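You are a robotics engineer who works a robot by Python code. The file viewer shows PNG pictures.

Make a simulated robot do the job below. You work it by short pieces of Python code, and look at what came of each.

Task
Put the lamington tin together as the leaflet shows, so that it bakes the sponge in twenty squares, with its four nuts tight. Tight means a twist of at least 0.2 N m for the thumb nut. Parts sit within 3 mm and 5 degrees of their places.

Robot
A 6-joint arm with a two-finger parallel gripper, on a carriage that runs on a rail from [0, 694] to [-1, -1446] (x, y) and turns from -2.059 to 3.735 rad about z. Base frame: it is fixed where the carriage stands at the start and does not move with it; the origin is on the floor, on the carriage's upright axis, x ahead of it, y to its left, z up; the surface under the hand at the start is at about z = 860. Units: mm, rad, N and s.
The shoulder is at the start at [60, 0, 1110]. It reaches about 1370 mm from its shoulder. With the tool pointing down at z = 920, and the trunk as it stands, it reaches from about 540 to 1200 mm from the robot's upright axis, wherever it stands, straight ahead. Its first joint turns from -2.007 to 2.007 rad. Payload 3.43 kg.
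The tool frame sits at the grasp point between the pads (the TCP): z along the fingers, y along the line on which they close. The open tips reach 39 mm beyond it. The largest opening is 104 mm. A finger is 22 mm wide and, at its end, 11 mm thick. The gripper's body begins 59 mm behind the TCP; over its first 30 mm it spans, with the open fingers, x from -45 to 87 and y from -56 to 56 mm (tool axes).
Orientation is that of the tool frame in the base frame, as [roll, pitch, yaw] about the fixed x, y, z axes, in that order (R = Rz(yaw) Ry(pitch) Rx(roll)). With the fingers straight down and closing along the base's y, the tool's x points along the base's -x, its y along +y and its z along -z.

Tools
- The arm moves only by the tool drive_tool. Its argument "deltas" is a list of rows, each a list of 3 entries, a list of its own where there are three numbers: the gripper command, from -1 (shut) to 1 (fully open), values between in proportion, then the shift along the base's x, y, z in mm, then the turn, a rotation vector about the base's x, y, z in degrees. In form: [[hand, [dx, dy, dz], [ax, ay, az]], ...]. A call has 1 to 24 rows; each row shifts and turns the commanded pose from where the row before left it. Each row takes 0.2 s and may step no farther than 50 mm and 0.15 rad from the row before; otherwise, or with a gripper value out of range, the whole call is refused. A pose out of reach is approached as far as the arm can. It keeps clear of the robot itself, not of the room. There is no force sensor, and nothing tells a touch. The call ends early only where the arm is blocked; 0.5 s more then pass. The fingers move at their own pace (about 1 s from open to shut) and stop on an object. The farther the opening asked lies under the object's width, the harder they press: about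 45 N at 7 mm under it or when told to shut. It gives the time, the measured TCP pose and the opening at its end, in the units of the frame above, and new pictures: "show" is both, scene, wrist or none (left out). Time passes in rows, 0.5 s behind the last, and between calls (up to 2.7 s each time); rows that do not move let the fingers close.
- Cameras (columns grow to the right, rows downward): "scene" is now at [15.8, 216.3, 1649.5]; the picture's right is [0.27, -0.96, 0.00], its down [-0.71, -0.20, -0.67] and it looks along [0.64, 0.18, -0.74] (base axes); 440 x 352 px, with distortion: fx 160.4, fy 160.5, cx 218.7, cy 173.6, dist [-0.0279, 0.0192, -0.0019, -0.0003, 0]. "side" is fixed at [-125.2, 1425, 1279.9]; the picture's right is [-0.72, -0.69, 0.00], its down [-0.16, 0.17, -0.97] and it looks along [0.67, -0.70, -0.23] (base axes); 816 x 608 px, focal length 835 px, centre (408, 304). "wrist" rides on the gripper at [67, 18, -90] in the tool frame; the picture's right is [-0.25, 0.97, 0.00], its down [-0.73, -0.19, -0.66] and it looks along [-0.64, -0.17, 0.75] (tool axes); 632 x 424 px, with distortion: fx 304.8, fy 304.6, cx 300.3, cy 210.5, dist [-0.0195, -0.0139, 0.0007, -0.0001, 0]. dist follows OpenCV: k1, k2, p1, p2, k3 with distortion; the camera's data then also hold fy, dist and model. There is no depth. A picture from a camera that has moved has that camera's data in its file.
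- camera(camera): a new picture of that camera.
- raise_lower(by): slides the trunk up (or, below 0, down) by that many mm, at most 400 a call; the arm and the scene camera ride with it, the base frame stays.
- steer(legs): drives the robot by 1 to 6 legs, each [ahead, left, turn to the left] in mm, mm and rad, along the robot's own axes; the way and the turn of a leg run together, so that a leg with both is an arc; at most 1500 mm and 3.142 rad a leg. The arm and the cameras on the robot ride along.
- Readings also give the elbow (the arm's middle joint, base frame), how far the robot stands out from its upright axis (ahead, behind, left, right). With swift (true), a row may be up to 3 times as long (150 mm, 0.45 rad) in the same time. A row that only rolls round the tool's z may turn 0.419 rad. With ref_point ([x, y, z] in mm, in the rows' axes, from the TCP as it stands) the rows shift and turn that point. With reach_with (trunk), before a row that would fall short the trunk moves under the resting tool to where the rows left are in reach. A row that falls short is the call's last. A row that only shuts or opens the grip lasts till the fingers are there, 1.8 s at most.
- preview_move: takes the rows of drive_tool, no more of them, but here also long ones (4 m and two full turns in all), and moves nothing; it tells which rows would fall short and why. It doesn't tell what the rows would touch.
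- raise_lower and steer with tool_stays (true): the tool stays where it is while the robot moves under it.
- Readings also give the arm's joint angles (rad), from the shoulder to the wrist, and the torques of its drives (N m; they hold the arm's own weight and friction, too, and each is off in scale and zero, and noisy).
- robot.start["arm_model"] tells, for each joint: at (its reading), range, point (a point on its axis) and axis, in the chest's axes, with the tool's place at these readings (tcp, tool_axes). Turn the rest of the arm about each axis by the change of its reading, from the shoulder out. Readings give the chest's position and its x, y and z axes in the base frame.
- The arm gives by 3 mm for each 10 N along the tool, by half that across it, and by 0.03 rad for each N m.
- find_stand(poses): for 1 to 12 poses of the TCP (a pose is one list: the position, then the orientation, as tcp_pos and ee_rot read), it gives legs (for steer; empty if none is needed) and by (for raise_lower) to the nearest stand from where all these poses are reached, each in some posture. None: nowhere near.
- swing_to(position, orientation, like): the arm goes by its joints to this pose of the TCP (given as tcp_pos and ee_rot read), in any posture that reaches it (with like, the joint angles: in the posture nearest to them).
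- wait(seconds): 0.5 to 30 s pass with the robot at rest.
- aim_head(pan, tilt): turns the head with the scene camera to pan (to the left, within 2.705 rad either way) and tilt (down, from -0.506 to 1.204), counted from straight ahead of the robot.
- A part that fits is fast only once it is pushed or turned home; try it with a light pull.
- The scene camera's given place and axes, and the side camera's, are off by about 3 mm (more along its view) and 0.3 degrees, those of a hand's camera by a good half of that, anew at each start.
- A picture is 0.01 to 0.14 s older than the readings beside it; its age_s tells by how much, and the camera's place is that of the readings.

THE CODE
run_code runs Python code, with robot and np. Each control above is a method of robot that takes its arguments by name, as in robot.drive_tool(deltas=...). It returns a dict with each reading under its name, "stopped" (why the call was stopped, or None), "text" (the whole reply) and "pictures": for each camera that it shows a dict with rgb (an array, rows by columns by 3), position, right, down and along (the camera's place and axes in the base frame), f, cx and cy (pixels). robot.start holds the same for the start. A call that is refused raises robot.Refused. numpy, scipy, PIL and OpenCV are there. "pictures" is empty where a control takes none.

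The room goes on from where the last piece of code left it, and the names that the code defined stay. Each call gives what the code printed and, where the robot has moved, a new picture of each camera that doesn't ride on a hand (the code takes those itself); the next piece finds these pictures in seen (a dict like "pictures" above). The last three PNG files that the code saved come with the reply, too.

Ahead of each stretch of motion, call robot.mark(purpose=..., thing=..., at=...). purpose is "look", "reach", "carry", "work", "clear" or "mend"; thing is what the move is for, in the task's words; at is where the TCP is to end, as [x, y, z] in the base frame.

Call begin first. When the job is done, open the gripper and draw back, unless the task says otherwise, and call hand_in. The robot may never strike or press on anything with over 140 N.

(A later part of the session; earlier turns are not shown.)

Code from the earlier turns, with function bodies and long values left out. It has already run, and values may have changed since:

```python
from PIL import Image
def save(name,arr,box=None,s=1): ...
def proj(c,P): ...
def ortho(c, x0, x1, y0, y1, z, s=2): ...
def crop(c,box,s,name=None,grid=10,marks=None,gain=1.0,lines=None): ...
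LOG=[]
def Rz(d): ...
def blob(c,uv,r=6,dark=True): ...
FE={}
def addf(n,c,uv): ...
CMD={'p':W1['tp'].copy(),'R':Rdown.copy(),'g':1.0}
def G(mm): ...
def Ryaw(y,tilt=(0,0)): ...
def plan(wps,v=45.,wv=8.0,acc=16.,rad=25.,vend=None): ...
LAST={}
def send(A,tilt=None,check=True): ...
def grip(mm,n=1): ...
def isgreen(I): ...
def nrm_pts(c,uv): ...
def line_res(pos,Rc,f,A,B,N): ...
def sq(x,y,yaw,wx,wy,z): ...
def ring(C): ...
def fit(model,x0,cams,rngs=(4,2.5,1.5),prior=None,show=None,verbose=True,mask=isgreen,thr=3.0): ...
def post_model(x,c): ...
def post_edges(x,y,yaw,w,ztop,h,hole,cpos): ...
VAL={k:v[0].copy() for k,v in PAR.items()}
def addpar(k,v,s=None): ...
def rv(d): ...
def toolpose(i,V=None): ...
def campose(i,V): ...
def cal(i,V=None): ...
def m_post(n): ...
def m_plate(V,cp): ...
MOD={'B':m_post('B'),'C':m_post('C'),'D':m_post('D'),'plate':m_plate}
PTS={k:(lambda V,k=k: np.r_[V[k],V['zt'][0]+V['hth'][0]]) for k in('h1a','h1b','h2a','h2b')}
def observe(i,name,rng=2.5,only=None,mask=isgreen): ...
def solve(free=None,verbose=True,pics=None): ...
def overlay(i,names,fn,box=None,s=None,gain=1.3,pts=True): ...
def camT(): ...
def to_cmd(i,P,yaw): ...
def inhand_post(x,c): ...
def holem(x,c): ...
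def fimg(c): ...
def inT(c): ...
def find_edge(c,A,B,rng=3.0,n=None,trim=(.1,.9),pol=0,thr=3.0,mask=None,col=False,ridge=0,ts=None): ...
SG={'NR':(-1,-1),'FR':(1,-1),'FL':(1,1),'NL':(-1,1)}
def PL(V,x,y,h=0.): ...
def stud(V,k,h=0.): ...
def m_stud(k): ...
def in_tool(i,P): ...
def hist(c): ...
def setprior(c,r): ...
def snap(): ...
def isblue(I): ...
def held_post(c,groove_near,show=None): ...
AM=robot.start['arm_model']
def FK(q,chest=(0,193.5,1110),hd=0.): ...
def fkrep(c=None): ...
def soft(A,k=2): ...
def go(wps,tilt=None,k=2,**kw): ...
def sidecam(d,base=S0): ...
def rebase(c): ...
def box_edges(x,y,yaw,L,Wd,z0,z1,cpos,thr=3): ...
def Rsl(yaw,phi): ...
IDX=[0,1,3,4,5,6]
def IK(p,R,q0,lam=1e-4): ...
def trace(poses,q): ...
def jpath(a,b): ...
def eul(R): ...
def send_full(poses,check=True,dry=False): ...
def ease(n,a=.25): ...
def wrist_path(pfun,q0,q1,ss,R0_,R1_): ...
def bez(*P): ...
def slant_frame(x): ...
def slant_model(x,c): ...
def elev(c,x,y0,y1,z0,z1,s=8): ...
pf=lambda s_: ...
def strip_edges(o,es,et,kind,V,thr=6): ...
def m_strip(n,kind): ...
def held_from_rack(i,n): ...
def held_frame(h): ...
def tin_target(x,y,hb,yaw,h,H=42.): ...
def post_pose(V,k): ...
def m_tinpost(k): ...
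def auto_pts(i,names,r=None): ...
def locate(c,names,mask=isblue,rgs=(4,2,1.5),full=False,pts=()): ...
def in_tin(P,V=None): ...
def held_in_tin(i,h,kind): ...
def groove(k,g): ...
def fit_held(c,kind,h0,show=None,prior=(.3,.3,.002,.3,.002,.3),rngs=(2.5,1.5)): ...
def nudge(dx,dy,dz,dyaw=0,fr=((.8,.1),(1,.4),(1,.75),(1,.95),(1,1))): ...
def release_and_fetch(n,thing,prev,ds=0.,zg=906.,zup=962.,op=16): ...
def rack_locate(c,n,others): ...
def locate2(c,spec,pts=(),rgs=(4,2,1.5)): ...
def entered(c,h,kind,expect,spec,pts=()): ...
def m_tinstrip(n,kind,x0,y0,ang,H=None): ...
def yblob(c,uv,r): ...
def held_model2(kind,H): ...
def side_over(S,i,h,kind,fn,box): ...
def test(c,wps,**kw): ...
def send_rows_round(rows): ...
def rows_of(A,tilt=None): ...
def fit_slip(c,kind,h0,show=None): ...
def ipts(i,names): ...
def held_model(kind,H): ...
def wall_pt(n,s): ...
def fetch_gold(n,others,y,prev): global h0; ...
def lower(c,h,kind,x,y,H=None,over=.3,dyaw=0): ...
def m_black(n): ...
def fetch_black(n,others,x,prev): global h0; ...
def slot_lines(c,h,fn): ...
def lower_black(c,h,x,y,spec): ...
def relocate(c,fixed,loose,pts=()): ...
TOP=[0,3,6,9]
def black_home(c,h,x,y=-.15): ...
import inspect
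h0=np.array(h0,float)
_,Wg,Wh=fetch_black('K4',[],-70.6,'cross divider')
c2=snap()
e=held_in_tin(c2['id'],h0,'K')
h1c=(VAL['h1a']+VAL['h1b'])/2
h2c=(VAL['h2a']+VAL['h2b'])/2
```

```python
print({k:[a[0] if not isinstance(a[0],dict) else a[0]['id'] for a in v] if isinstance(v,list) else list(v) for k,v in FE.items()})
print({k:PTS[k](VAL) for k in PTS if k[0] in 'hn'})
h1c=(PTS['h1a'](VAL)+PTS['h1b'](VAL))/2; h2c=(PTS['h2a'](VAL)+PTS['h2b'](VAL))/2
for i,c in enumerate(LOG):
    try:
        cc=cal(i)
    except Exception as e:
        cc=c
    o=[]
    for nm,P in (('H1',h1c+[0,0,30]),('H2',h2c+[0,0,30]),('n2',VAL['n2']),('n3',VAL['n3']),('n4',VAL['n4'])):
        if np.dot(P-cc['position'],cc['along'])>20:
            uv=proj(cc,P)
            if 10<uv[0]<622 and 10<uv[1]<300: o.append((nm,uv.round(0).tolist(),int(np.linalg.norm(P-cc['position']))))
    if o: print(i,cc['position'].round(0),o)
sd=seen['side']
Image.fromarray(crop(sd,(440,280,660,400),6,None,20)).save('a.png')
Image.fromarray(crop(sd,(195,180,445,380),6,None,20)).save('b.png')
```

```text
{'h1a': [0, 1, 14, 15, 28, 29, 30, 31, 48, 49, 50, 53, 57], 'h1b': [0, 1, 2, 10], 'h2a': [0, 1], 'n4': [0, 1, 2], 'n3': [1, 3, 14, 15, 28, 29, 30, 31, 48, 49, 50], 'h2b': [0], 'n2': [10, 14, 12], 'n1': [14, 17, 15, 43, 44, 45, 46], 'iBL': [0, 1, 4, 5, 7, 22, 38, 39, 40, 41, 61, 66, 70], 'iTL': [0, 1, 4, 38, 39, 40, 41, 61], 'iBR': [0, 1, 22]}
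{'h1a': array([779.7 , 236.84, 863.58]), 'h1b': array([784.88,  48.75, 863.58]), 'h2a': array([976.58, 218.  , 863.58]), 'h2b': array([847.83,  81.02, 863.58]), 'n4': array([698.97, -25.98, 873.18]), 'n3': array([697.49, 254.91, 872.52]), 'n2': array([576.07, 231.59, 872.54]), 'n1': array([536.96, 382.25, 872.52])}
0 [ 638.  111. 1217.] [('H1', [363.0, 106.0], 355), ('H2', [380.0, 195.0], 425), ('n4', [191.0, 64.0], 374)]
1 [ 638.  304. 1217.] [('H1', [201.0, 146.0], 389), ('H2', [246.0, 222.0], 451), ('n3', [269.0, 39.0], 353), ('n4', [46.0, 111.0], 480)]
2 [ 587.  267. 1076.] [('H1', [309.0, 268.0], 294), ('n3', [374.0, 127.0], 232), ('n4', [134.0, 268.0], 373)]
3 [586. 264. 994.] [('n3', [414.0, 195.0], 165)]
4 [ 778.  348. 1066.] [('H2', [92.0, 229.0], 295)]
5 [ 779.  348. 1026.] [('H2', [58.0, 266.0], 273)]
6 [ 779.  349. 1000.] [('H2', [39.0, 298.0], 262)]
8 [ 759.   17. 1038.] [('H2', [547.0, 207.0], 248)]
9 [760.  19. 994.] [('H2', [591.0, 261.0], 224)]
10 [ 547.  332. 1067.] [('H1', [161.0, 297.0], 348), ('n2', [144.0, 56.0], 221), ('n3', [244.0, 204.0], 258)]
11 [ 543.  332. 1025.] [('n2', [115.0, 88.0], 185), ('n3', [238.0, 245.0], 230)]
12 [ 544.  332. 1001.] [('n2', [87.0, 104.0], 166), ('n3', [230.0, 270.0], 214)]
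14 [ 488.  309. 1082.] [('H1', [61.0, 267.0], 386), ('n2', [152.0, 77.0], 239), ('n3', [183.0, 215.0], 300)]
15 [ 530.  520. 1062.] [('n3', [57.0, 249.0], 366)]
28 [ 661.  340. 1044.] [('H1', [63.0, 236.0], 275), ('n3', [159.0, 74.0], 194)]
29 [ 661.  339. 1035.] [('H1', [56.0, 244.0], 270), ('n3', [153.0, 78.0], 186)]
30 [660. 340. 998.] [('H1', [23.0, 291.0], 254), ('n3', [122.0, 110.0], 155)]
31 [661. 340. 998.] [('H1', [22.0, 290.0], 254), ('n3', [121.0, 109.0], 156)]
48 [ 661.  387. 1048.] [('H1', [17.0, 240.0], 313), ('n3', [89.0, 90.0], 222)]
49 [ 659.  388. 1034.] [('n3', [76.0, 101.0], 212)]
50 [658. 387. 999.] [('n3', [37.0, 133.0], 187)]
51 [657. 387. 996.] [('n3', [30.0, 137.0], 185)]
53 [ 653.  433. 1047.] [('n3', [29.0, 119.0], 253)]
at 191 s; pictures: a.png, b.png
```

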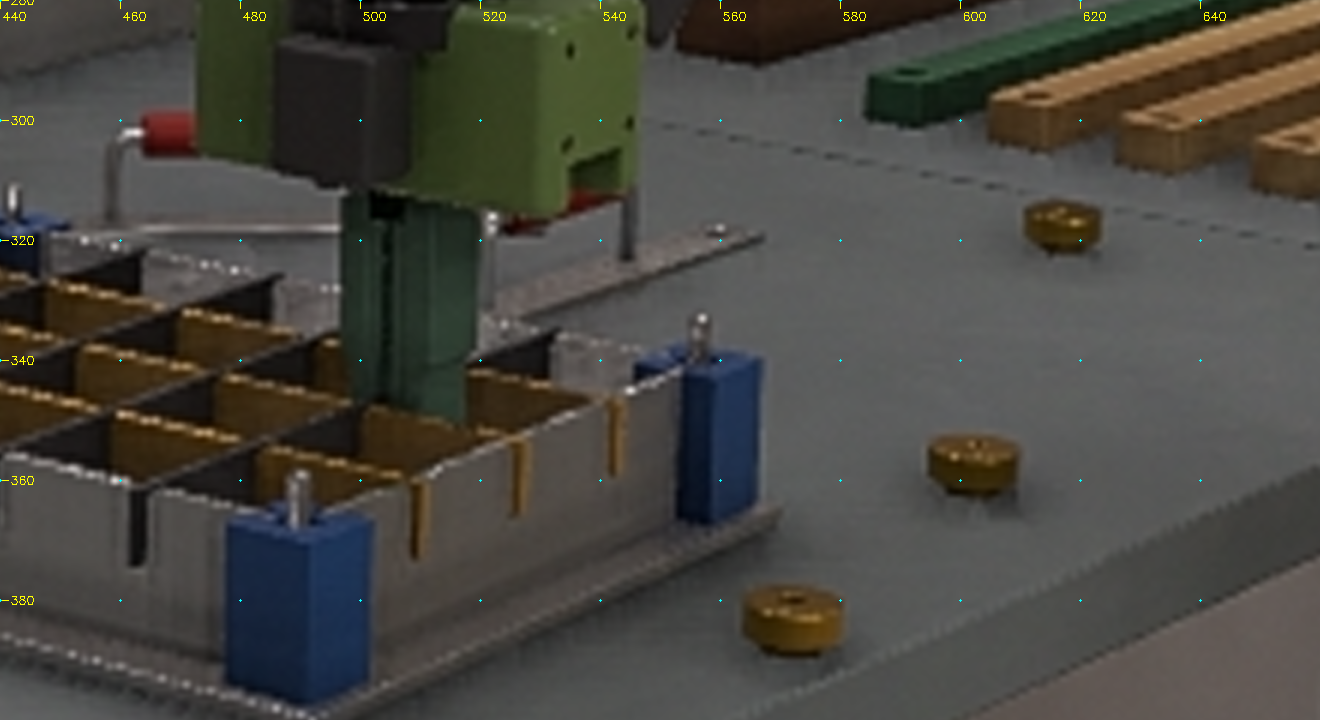

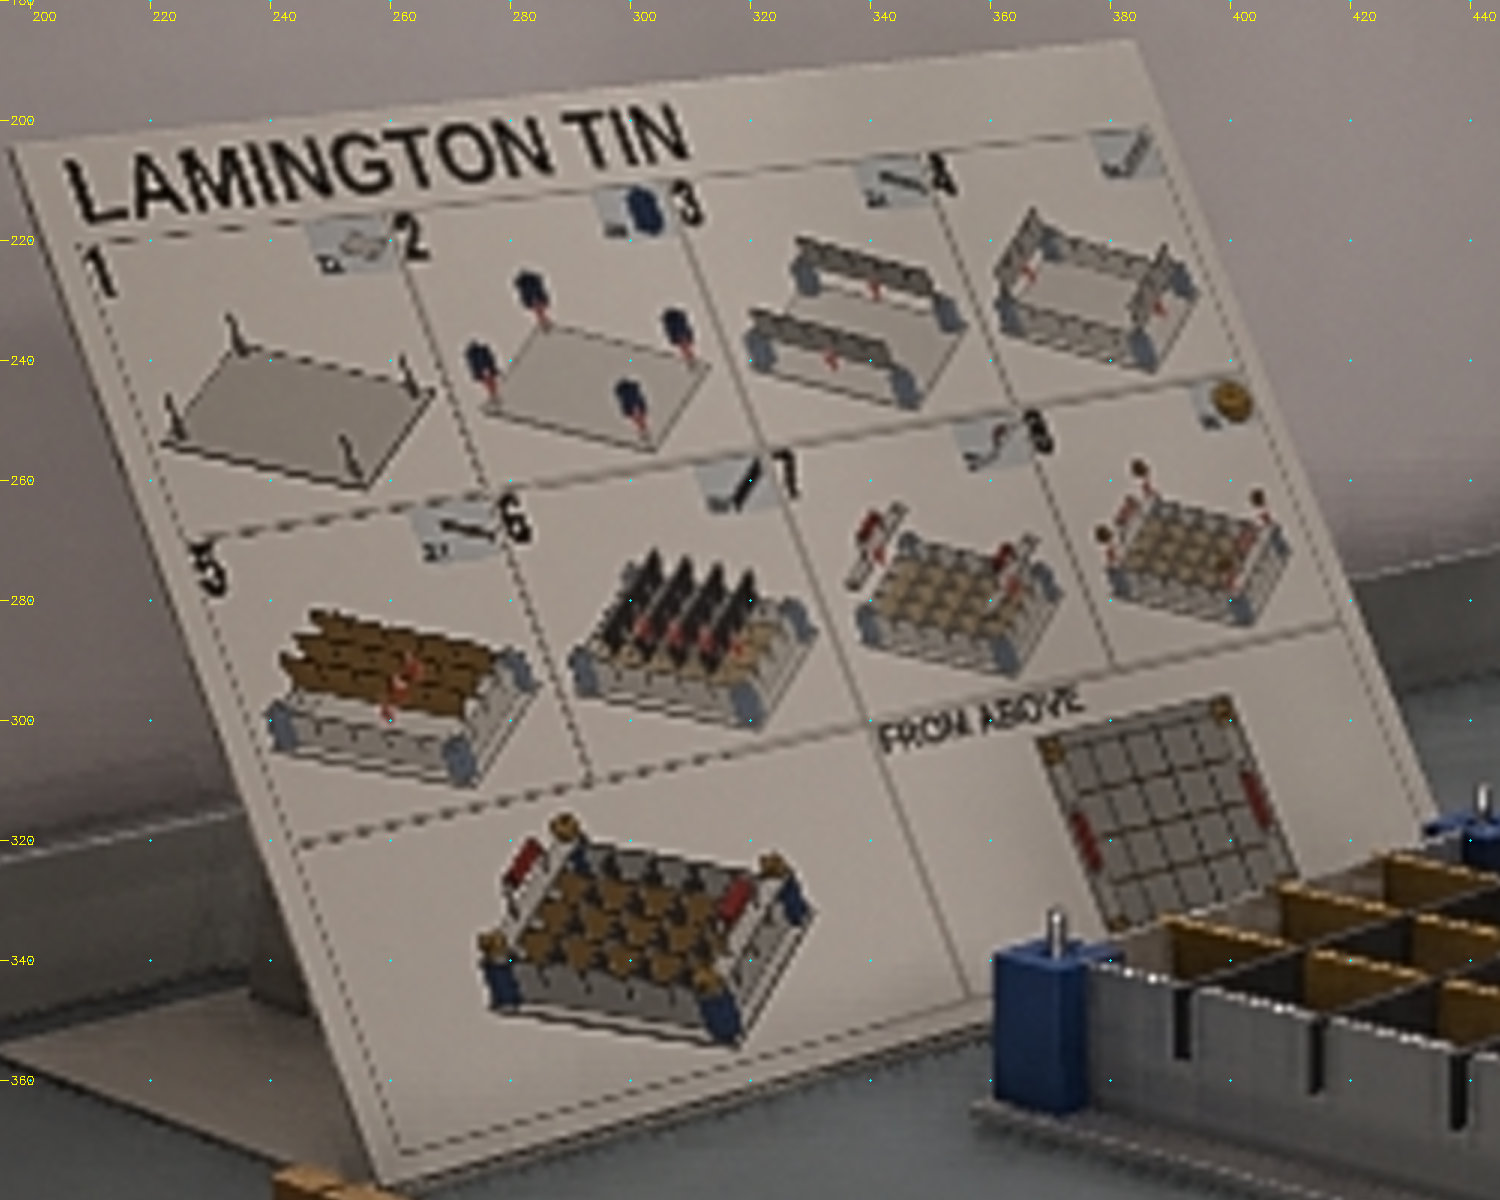

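```python
def around(i,P,r=60,s=8):
    c=cal(i); uv=proj(c,P); b=(max(0,int(uv[0]-r)),max(0,int(uv[1]-r*.75)),min(632,int(uv[0]+r)),min(424,int(uv[1]+r*.75)))
    return crop(c,b,s,None,20)
Image.fromarray(crop(cal(0),(250,50,490,280),5,None,20)).save('a.png')
Image.fromarray(crop(cal(28),(0,120,240,330),5,None,20)).save('b.png')
Image.fromarray(crop(cal(8),(400,90,632,320),5,None,20)).save('c.png')
```

```text
at 191 s; pictures: a.png, b.png, c.png
```

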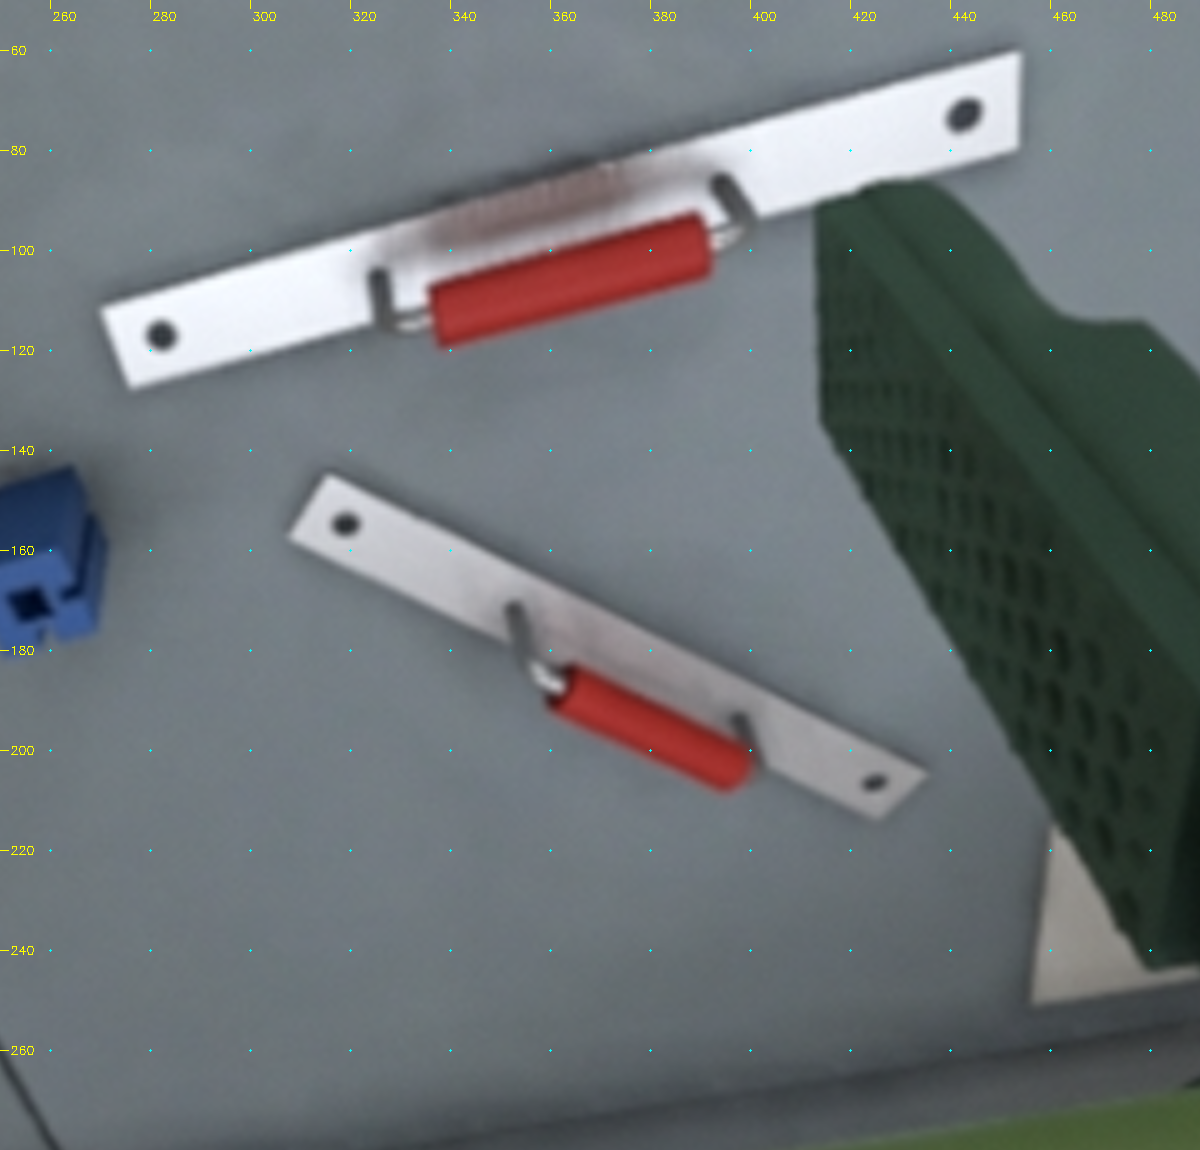

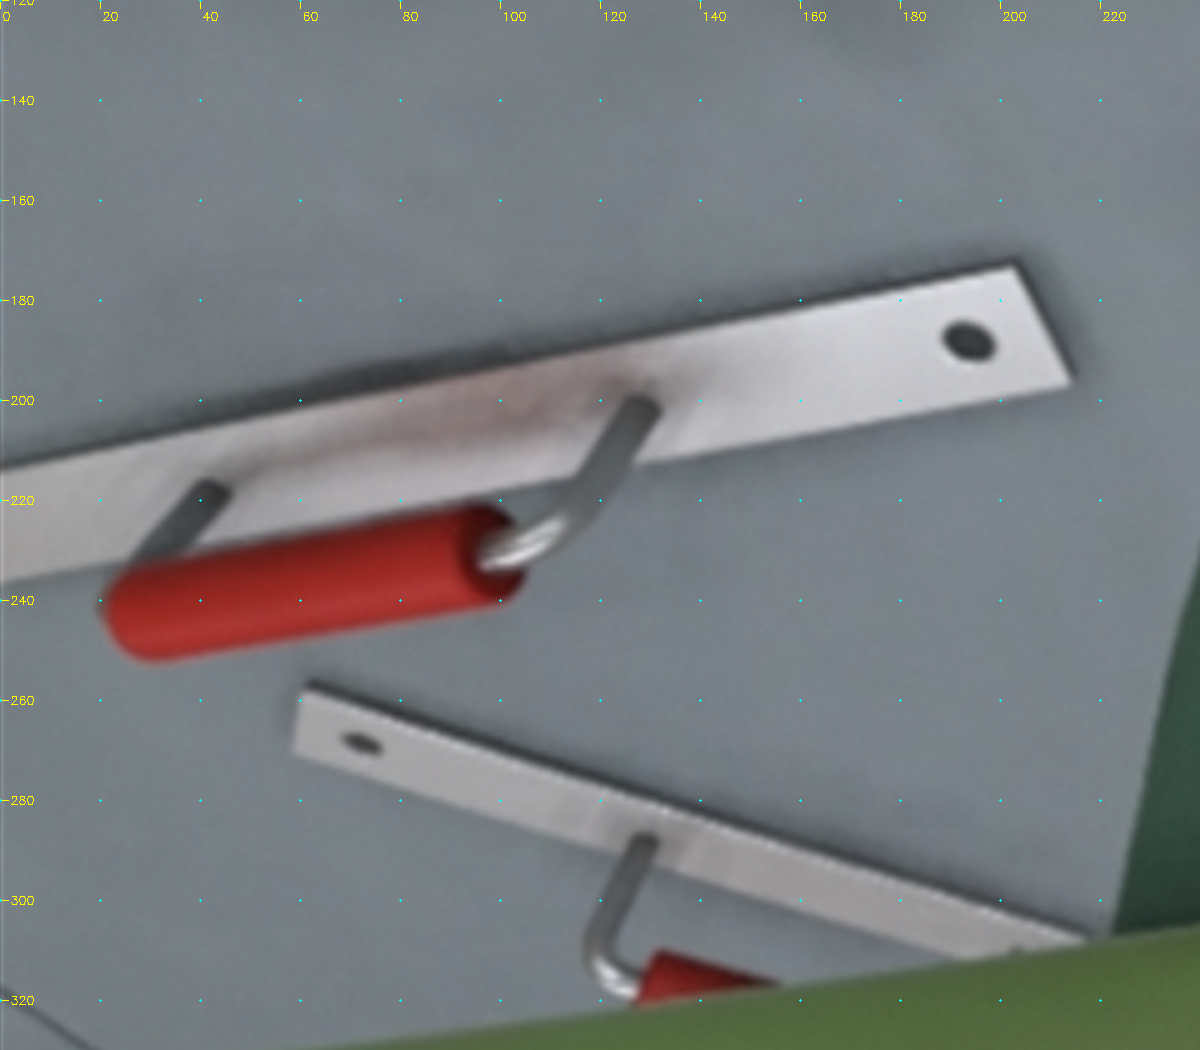

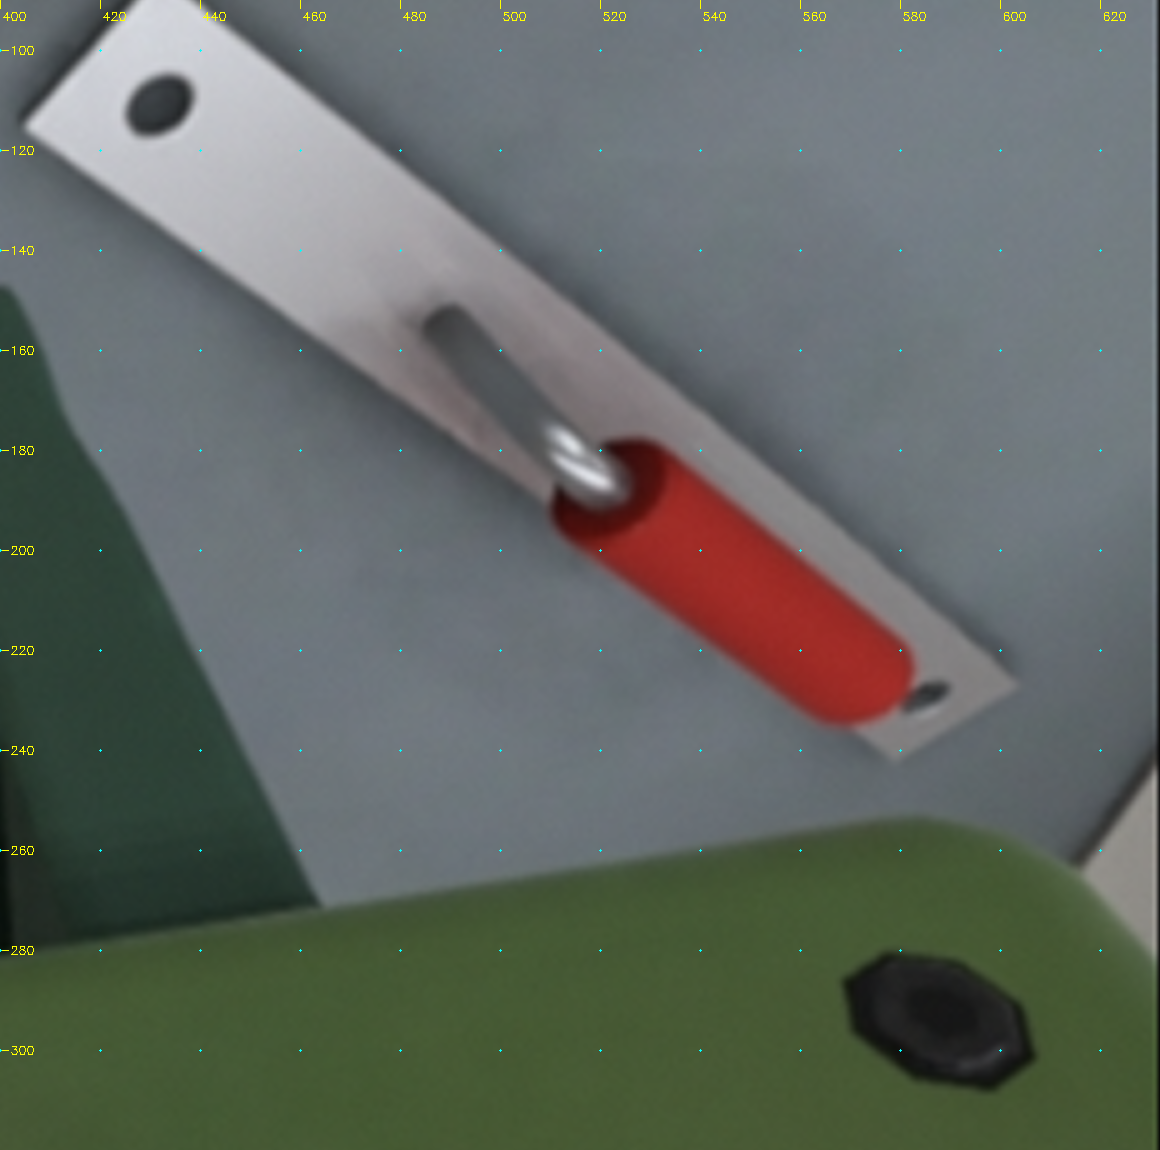

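```python
def cyl_sil(a,b,r,cp):
    ax=(b-a)/np.linalg.norm(b-a); v=cp-a; v=v-ax*(v@ax); d=np.linalg.norm(v); v/=d; w=np.cross(ax,v)
    out=[]
    for s in(-1,1):
        n=v*r/d+s*w*np.sqrt(1-(r/d)**2); out.append((a+n*r,b+n*r))
    return out
def handle_edges(o,es,et,eu,D,cp):
    """o: centre of the bar's top; D: L,W,r,hg,lat,Lg"""
    L,W,r,hg,lat,Lg=D[:6]
    C=[o+es*a*L/2+et*b*W/2 for a,b in((-1,-1),(1,-1),(1,1),(-1,1))]
    E=[]
    for j in range(4):
        A,B=C[j],C[(j+1)%4]
        if j%2==0:
            E.append((A,B,dict(thr=5,ts=np.r_[np.linspace(.03,.27,14),np.linspace(.73,.97,14)],mask=hmask)))
        else: E.append((A,B,dict(thr=5,trim=(.15,.85),n=6,mask=hmask)))
    g=o+eu*hg+et*lat
    for A,B in cyl_sil(g-es*Lg/2,g+es*Lg/2,r,cp): E.append((A,B,dict(thr=6,col=True,trim=(.12,.88),n=16)))
    return E
def hmask(I): return isgreen(I) or (I[:,0]-I[:,1]>45).any()
def hmodel(n):
    def f(V,cp):
        x=V[n]; a=np.radians(x[2]); es=np.array([np.cos(a),np.sin(a),0]); et=np.array([-es[1],es[0],0])
        return handle_edges(np.array([x[0],x[1],V['zt'][0]+V['hth'][0]]),es,et,np.array([0,0,1.]),np.r_[V['hdim'],V['hg'][:2],V[n+'l'],V['hg'][2]],cp)
    return f
addpar('hdim',[212,22],3); addpar('hg',[7,30,58],[2,5,.01])
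for n,a,b in(('H1','h1a','h1b'),('H2','h2a','h2b')):
    m=(VAL[a]+VAL[b])/2; d=VAL[a]-VAL[b]; addpar(n,[m[0],m[1],np.degrees(np.arctan2(d[1],d[0]))],3); addpar(n+'l',[0],3); MOD[n]=hmodel(n); print(n,VAL[n],np.linalg.norm(d))
HP={'H1':[0,1,2,10,14,28,30],'H2':[0,1,4,5,6,8,9]}
for rg in(4,2.5,1.5):
    for n in HP:
        for i in HP[n]: observe(i,n,rg)
    solve(free=['H1','H2','H1l','H2l','hdim','hg','hth'],pics=sum(HP.values(),[]),verbose=rg<2)
print({k:v for k,v in solve.res.items() if k[1][0] in 'Hh'})
overlay(0,['H1','H2'],'a.png',(250,50,490,280)); overlay(28,['H1','H2'],'b.png',(0,120,240,330)); overlay(8,['H2'],'c.png',(400,70,632,300))
```

```text
H1 [782.29 142.8   91.58] 188.1568733966241
H2 [912.2  149.51  46.78] 187.99387741235114
H1 [782.29 142.83  91.62] +- [0.07 0.07 0.04]
H2 [912.24 149.65  46.76] +- [0.09 0.08 0.04]
H1l [0.12] +- [0.1]
H2l [0.01] +- [0.08]
hdim [211.47  21.57] +- [0.12 0.07]
hg [ 7.24 30.52 58.  ] +- [0.03 0.08 0.01]
hth [3.37] +- [0.06]
{(0, 'H1'): (94, 0.13), (1, 'H1'): (91, 0.17), (2, 'H1'): (82, 0.09), (10, 'H1'): (62, 0.11), (14, 'H1'): (81, 0.08), (28, 'H1'): (77, 0.23), (30, 'H1'): (61, 0.11), (0, 'H2'): (97, 0.12), (1, 'H2'): (80, 0.09), (4, 'H2'): (72, 0.29), (5, 'H2'): (58, 0.16), (6, 'H2'): (51, 0.23), (8, 'H2'): (88, 0.09), (9, 'H2'): (58, 1.2), (0, 'h1a'): (2, 0.05), (1, 'h1a'): (2, 0.04), (14, 'h1a'): (2, 0.07), (28, 'h1a'): (2, 0.02), (30, 'h1a'): (2, 0.21), (0, 'h1b'): (2, 0.13), (1, 'h1b'): (2, 0.03), (2, 'h1b'): (2, 0.04), (10, 'h1b'): (2, 0.07), (0, 'h2a'): (2, 0.02), (1, 'h2a'): (2, 0.07), (0, 'h2b'): (2, 0.03)}
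at 191 s; pictures: a.png, b.png, c.png
```

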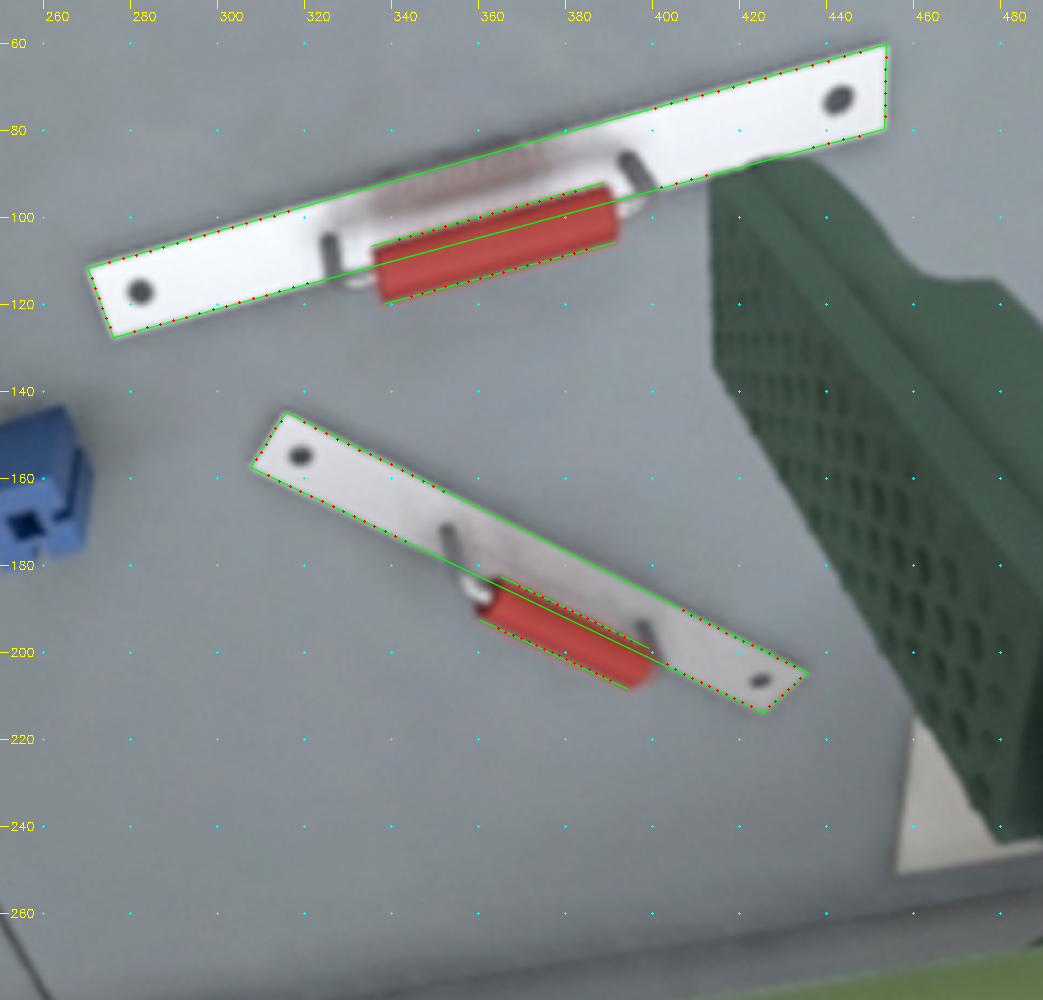

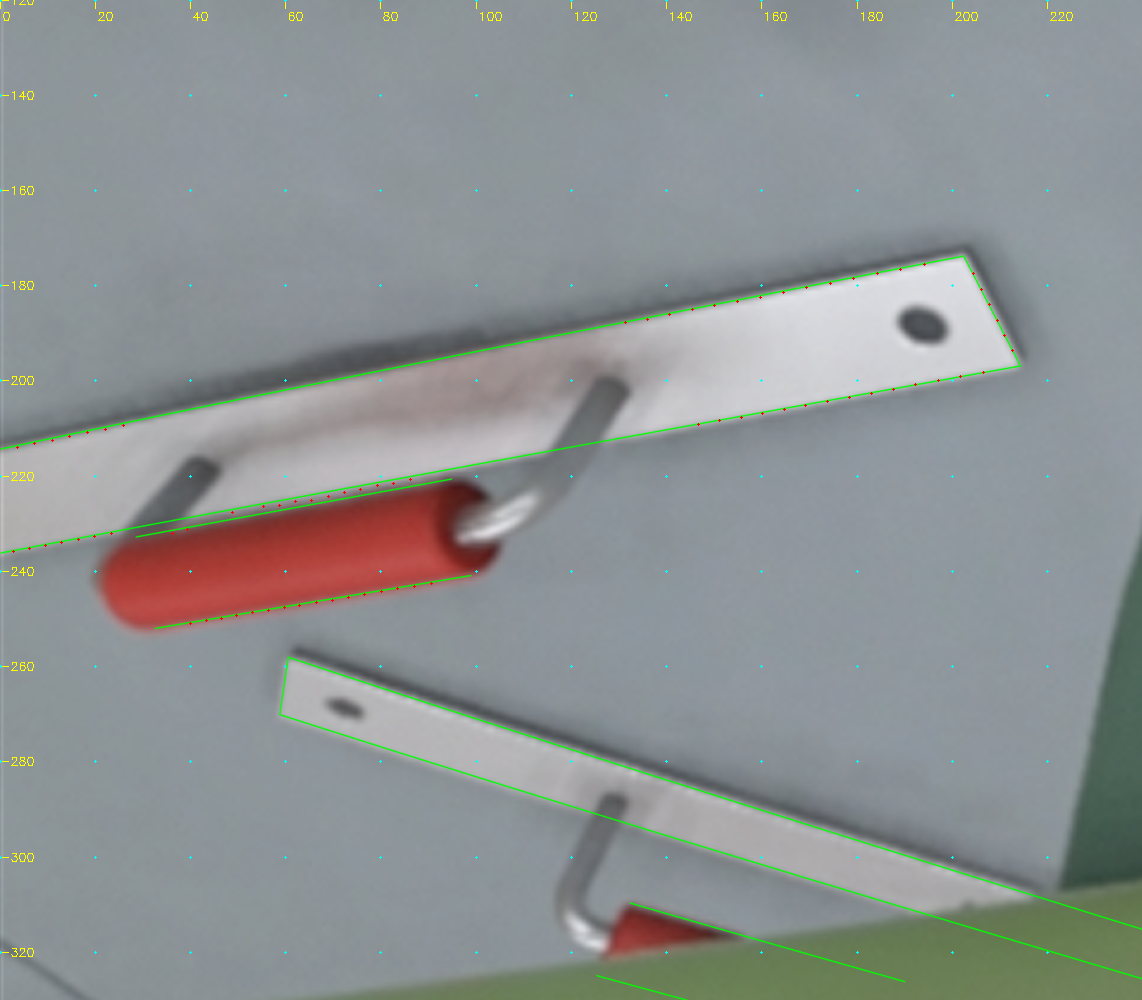

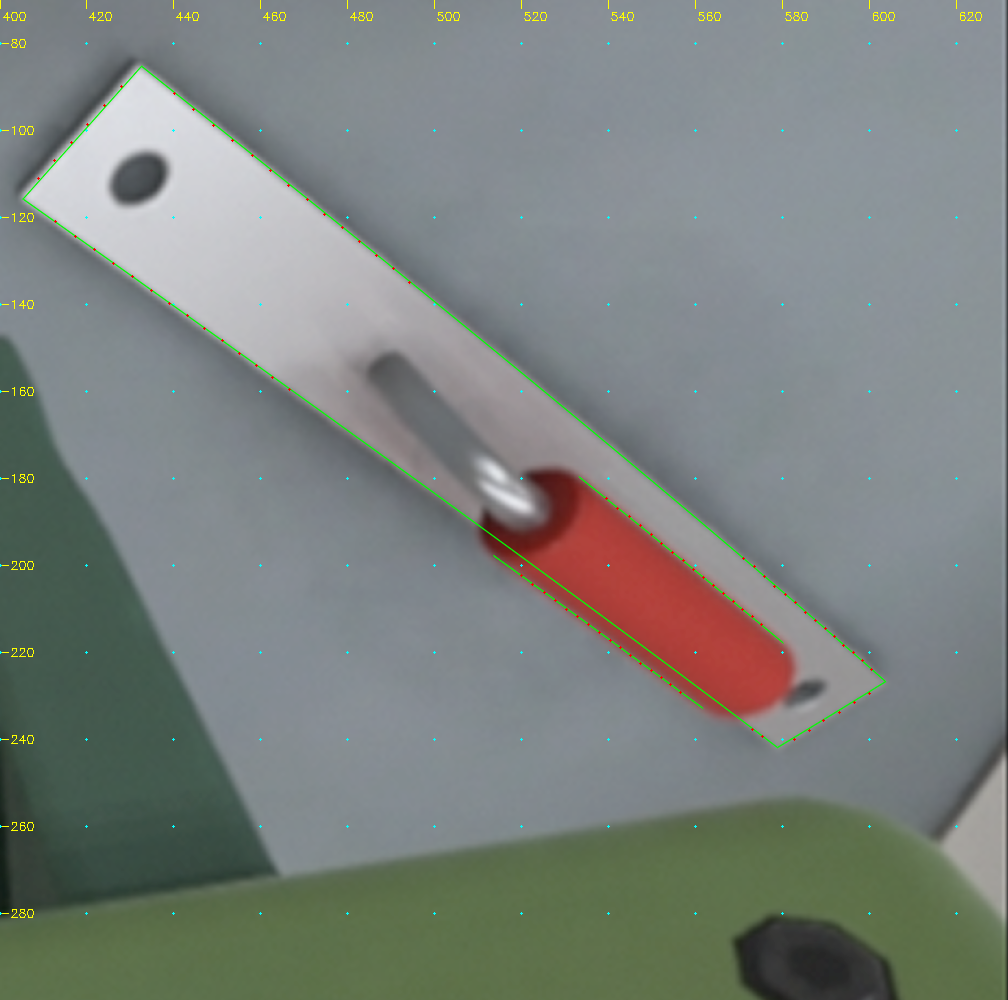

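```python
print(AM['range'],AM['at'],IDX); print(LAST['r']['text'])
print(VAL['iBL'],VAL['iTL'],VAL['iBR'])
for yc,hd in((-215,33.05),(-200,32),(-180,31)):
    sh=np.array([0,yc])+60*np.array([np.cos(np.radians(hd)),np.sin(np.radians(hd))]); o={}
    for n,P in [('H1',VAL['H1']),('H2',VAL['H2'])]+[(k,VAL[k]) for k in('n1','n2','n3','n4')]+[(k,stud(VAL,k)) for k in SG]:
        d=P[:2]-sh; o[n]=(round(np.degrees(np.arctan2(d[1],d[0]))-hd,1),int(np.linalg.norm(d)))
    print(yc,hd,o)
z=VAL['zt'][0]+VAL['hth'][0]
ims=[]
for i,n in((8,'h2b'),(30,'h1a'),(28,'h1a')):
    x,y=VAL[n]; ims.append(ortho(cal(i),x-12,x+12,y-12,y+12,z,s=20))
Image.fromarray(np.hstack(ims)).save('a.png')
Image.fromarray(np.hstack([crop(cal(75),(520,30,620,130),7,None,10,gain=1.3),crop(cal(12),(40,55,140,155),7,None,10,gain=1.3)])).save('b.png')
```

```text
[[-1.95477, 1.95477], [-0.31416, 2.70526], [0.0, 0.0], [0.03491, 2.56563], [-2.86234, 2.86234], [-2.00713, 2.00713], [-3.00197, 3.00197]] [-0.14172, 0.48119, 0.0, 2.08235, 0.0, 0.57805, 0.14155] [0, 1, 3, 4, 5, 6]
t: 191.0
tcp_pos: [653.9, 390.3, 906.6]
ee_rot: [-3.14, -0.004, -1.501]
finger_gap: 2.8
joint angles: [0.199, 0.785, 0.0, 2.176, -0.019, 0.18, -1.243]
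joint torques: [-1.56, -42.46, -1.38, -5.56, -0.61, -0.49, -0.28]
elbow: [533.5, 342.1, 1562.8]
joints allow a turn about the tool's z of: [4.189, -1.745]
trunk travel left (down, up): [-725.0, 265.0]
robot x, y, heading: [-0.4, 119.7, 0.58]
stands out: [756.0, 1094.0, 747.0, 1578.0]
chest position: [0.4, 120.0, 1110.8]
chest axes: [[0.838, 0.5457, 0.0001], [-0.5457, 0.838, 0.0], [-0.0001, 0.0, 1.0]]
head pan, tilt: [0.278, 0.838]
[914.27 419.42 879.18] [942.92 419.21 929.32] [913.82 347.47 879.35]
-215 33.05 {'H1': (np.float64(-9.1), 800), 'H2': (np.float64(-12.0), 923), 'n1': (np.float64(16.2), 745), 'n2': (np.float64(5.2), 669), 'n3': (np.float64(1.0), 781), 'n4': (np.float64(-19.5), 667), 'NR': (np.float64(8.7), 751), 'FR': (np.float64(-0.1), 948), 'FL': (np.float64(8.9), 1052), 'NL': (np.float64(18.4), 879)}
-200 32 {'H1': (np.float64(-9.0), 794), 'H2': (np.float64(-11.7), 918), 'n1': (np.float64(16.6), 734), 'n2': (np.float64(5.3), 660), 'n3': (np.float64(1.2), 772), 'n4': (np.float64(-19.6), 663), 'NR': (np.float64(9.0), 741), 'FR': (np.float64(0.3), 940), 'FL': (np.float64(9.4), 1043), 'NL': (np.float64(18.9), 868)}
-180 31 {'H1': (np.float64(-9.2), 787), 'H2': (np.float64(-11.9), 911), 'n1': (np.float64(16.6), 719), 'n2': (np.float64(5.0), 648), 'n3': (np.float64(1.0), 761), 'n4': (np.float64(-20.2), 659), 'NR': (np.float64(8.9), 729), 'FR': (np.float64(0.3), 929), 'FL': (np.float64(9.6), 1030), 'NL': (np.float64(19.1), 853)}
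at 191 s; pictures: a.png, b.png
```

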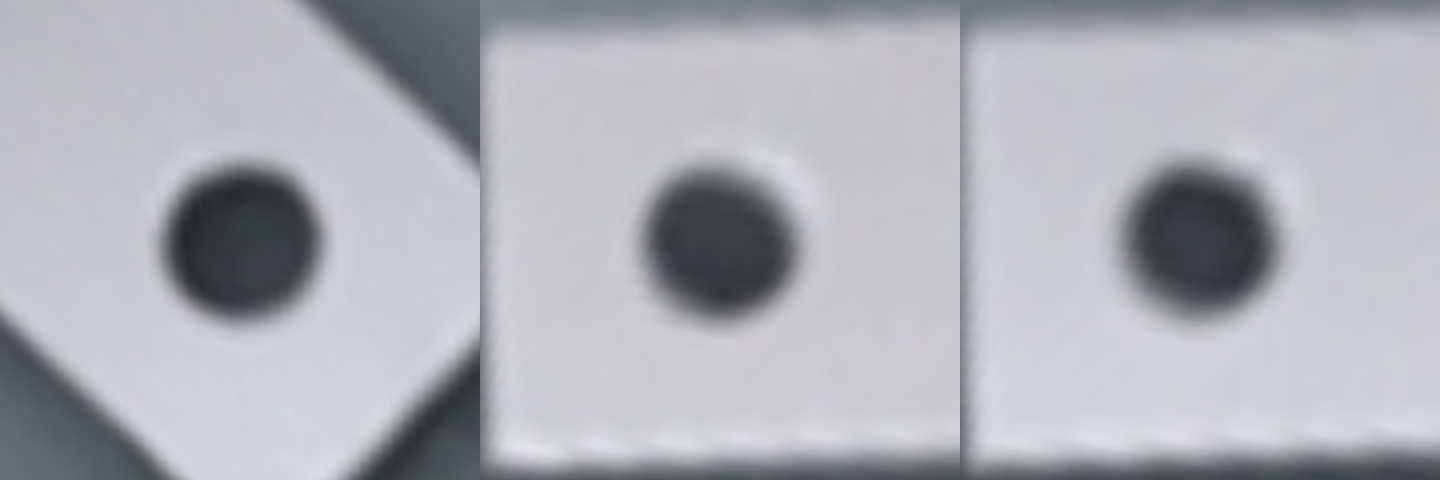

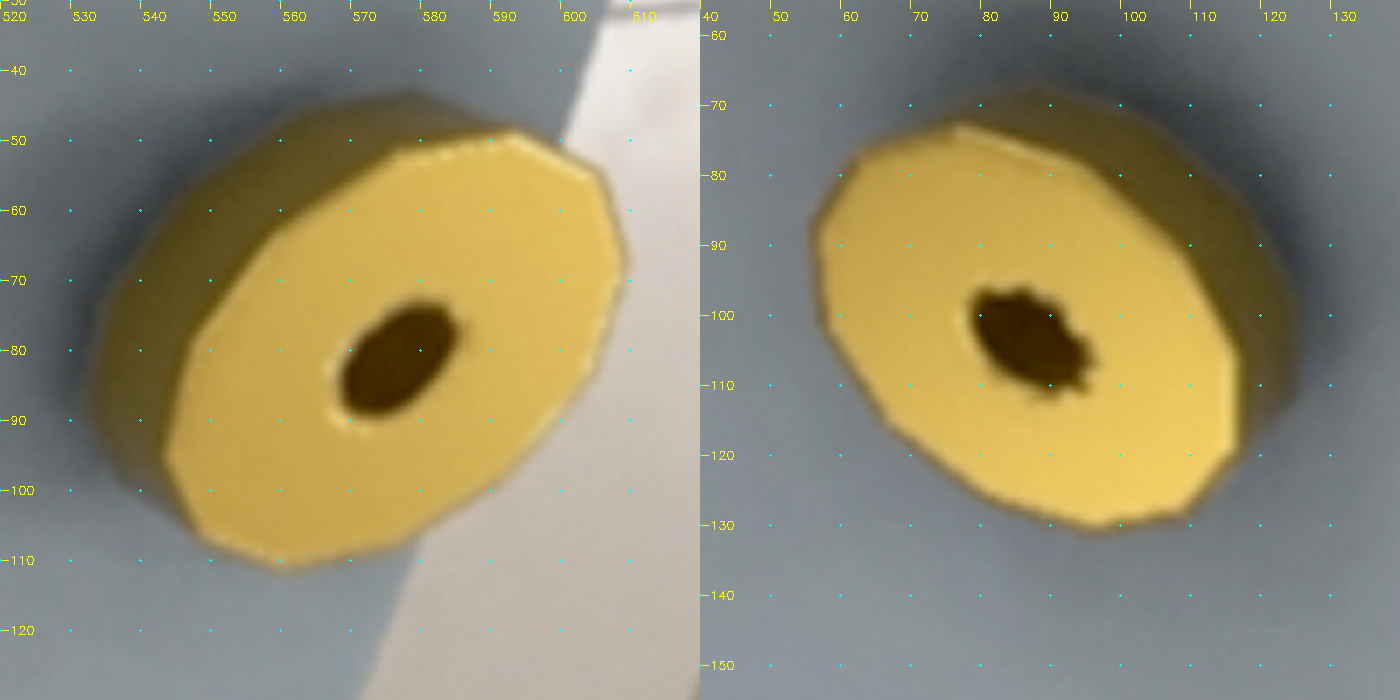

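```python
robot.mark(purpose='clear',thing='cross divider',at=[CMD['p'][0],CMD['p'][1],985])
grip(16)
go([(CMD['p'][0],CMD['p'][1],985,CMD['yaw'],16,28)],k=1)
Wk=snap()
relocate(Wk,[('pFR',TOP),('pFL',TOP),('pNL',TOP),('pNR',TOP)],['wL','wN','g1','g2','g3','k1','k2','k3','k4'])
overlay(Wk['id'],['g1','g2','g3','k1','k2','k3','k4','wN','wL'],'a.png')
robot.mark(purpose='reach',thing='handle',at=[782.3,142.8,898])
dy=-335; hd=np.radians(33.05)
r=robot.steer(legs=[[dy*np.sin(hd),dy*np.cos(hd),0]]); LAST['r']=r; print(r['text'])
c=snap(); Image.fromarray(crop(c,(0,0,632,424),2,None,50,gain=1.2)).save('b.png')
```

```text
1 rows; cmd [653.93 391.95 904.36] yaw 93.92
t 191.9 tcp [653.6, 391.2, 904.4] yaw 94.00 tilt [-0.22 -0.11  0.  ] gap 15.8 stop None tq [-1.39, -44.36, -1.6, -4.68, -0.4, -0.59, -0.18]
6 rows; cmd [653.93 391.95 985.  ] yaw 93.92
t 193.5 tcp [651.9, 391.6, 983.9] yaw 94.00 tilt [-0.22 -0.11  0.  ] gap 15.8 stop None tq [-1.22, -41.0, -0.78, -6.78, -0.45, -0.5, -0.21]
q [0.197, 0.667, 0.0, 2.164, -0.012, 0.309, -1.25] FK-cmd [-1.12  0.46  0.04] 0.12 [-0.16 -0.16]
pic 76 tool by cam [653.16 392.58 984.26] yaw 93.96 tilt [-0.24 -0.21  0.  ]
{'pFL': (27, 0.19), 'pNL': (40, 0.24), 'wL': (49, 0.24), 'wN': (75, 0.19), 'g1': (113, 0.16), 'g2': (100, 0.16), 'g3': (79, 0.07), 'k1': (50, 0.37), 'k2': (48, 0.51), 'k3': (30, 0.23), 'k4': (15, 0.86)} sd [0.04 0.04 0.05 0.03 0.02 0.01]
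actual-cmd [-0.83 -0.12 -0.64  0.05 -0.07 -0.12]
wL [-0.4  -0.76  0.03] +- [0.14 0.12 0.06]
wN [-0.52  0.76 -0.03] +- [0.12 0.09 0.05]
g1 [0.05 0.03 0.14] +- [0.11 0.1  0.03]
g2 [ 0.04 -0.1   0.14] +- [0.1  0.1  0.04]
g3 [ 0.06 -0.07  0.12] +- [0.11 0.1  0.04]
k1 [-0.01 -0.15 -0.06] +- [0.26 0.11 0.06]
k2 [-0.47 -0.07  0.01] +- [0.13 0.1  0.05]
k3 [-0.    0.06 -0.05] +- [0.5  0.11 0.07]
k4 [ 0.   -0.34  0.1 ] +- [0.5  0.11 0.07]
{'pFL': (27, 0.18), 'pNL': (40, 0.25), 'wL': (48, 0.17), 'wN': (75, 0.16), 'g1': (114, 0.17), 'g2': (101, 0.14), 'g3': (79, 0.07), 'k1': (51, 0.07), 'k2': (48, 0.05), 'k3': (30, 0.19), 'k4': (18, 0.1)}
t: 195.9
tcp_pos: [652.6, 64.5, 986.4]
ee_rot: [-3.14, -0.004, -1.503]
finger_gap: 15.8
joint angles: [0.199, 0.667, 0.0, 2.164, -0.01, 0.309, -1.25]
joint torques: [-1.8, -40.3, -1.64, -7.37, -0.58, -0.33, -0.35]
elbow: [481.6, -0.5, 1626.1]
trunk travel left (down, up): [-725.0, 265.0]
robot x, y, heading: [-1.1, -207.2, 0.581]
stands out: [758.0, 914.0, 1021.0, 1306.0]
chest position: [-0.6, -207.1, 1110.2]
chest axes: [[0.8388, 0.5444, 0.0], [-0.5444, 0.8388, 0.0001], [0.0, -0.0001, 1.0]]
head pan, tilt: [0.278, 0.838]
pic 77 tool by cam [653.78  62.93 986.02] yaw 93.91 tilt [-0.07 -0.05  0.  ]
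at 196 s; pictures: scene, side, a.png, b.png
```

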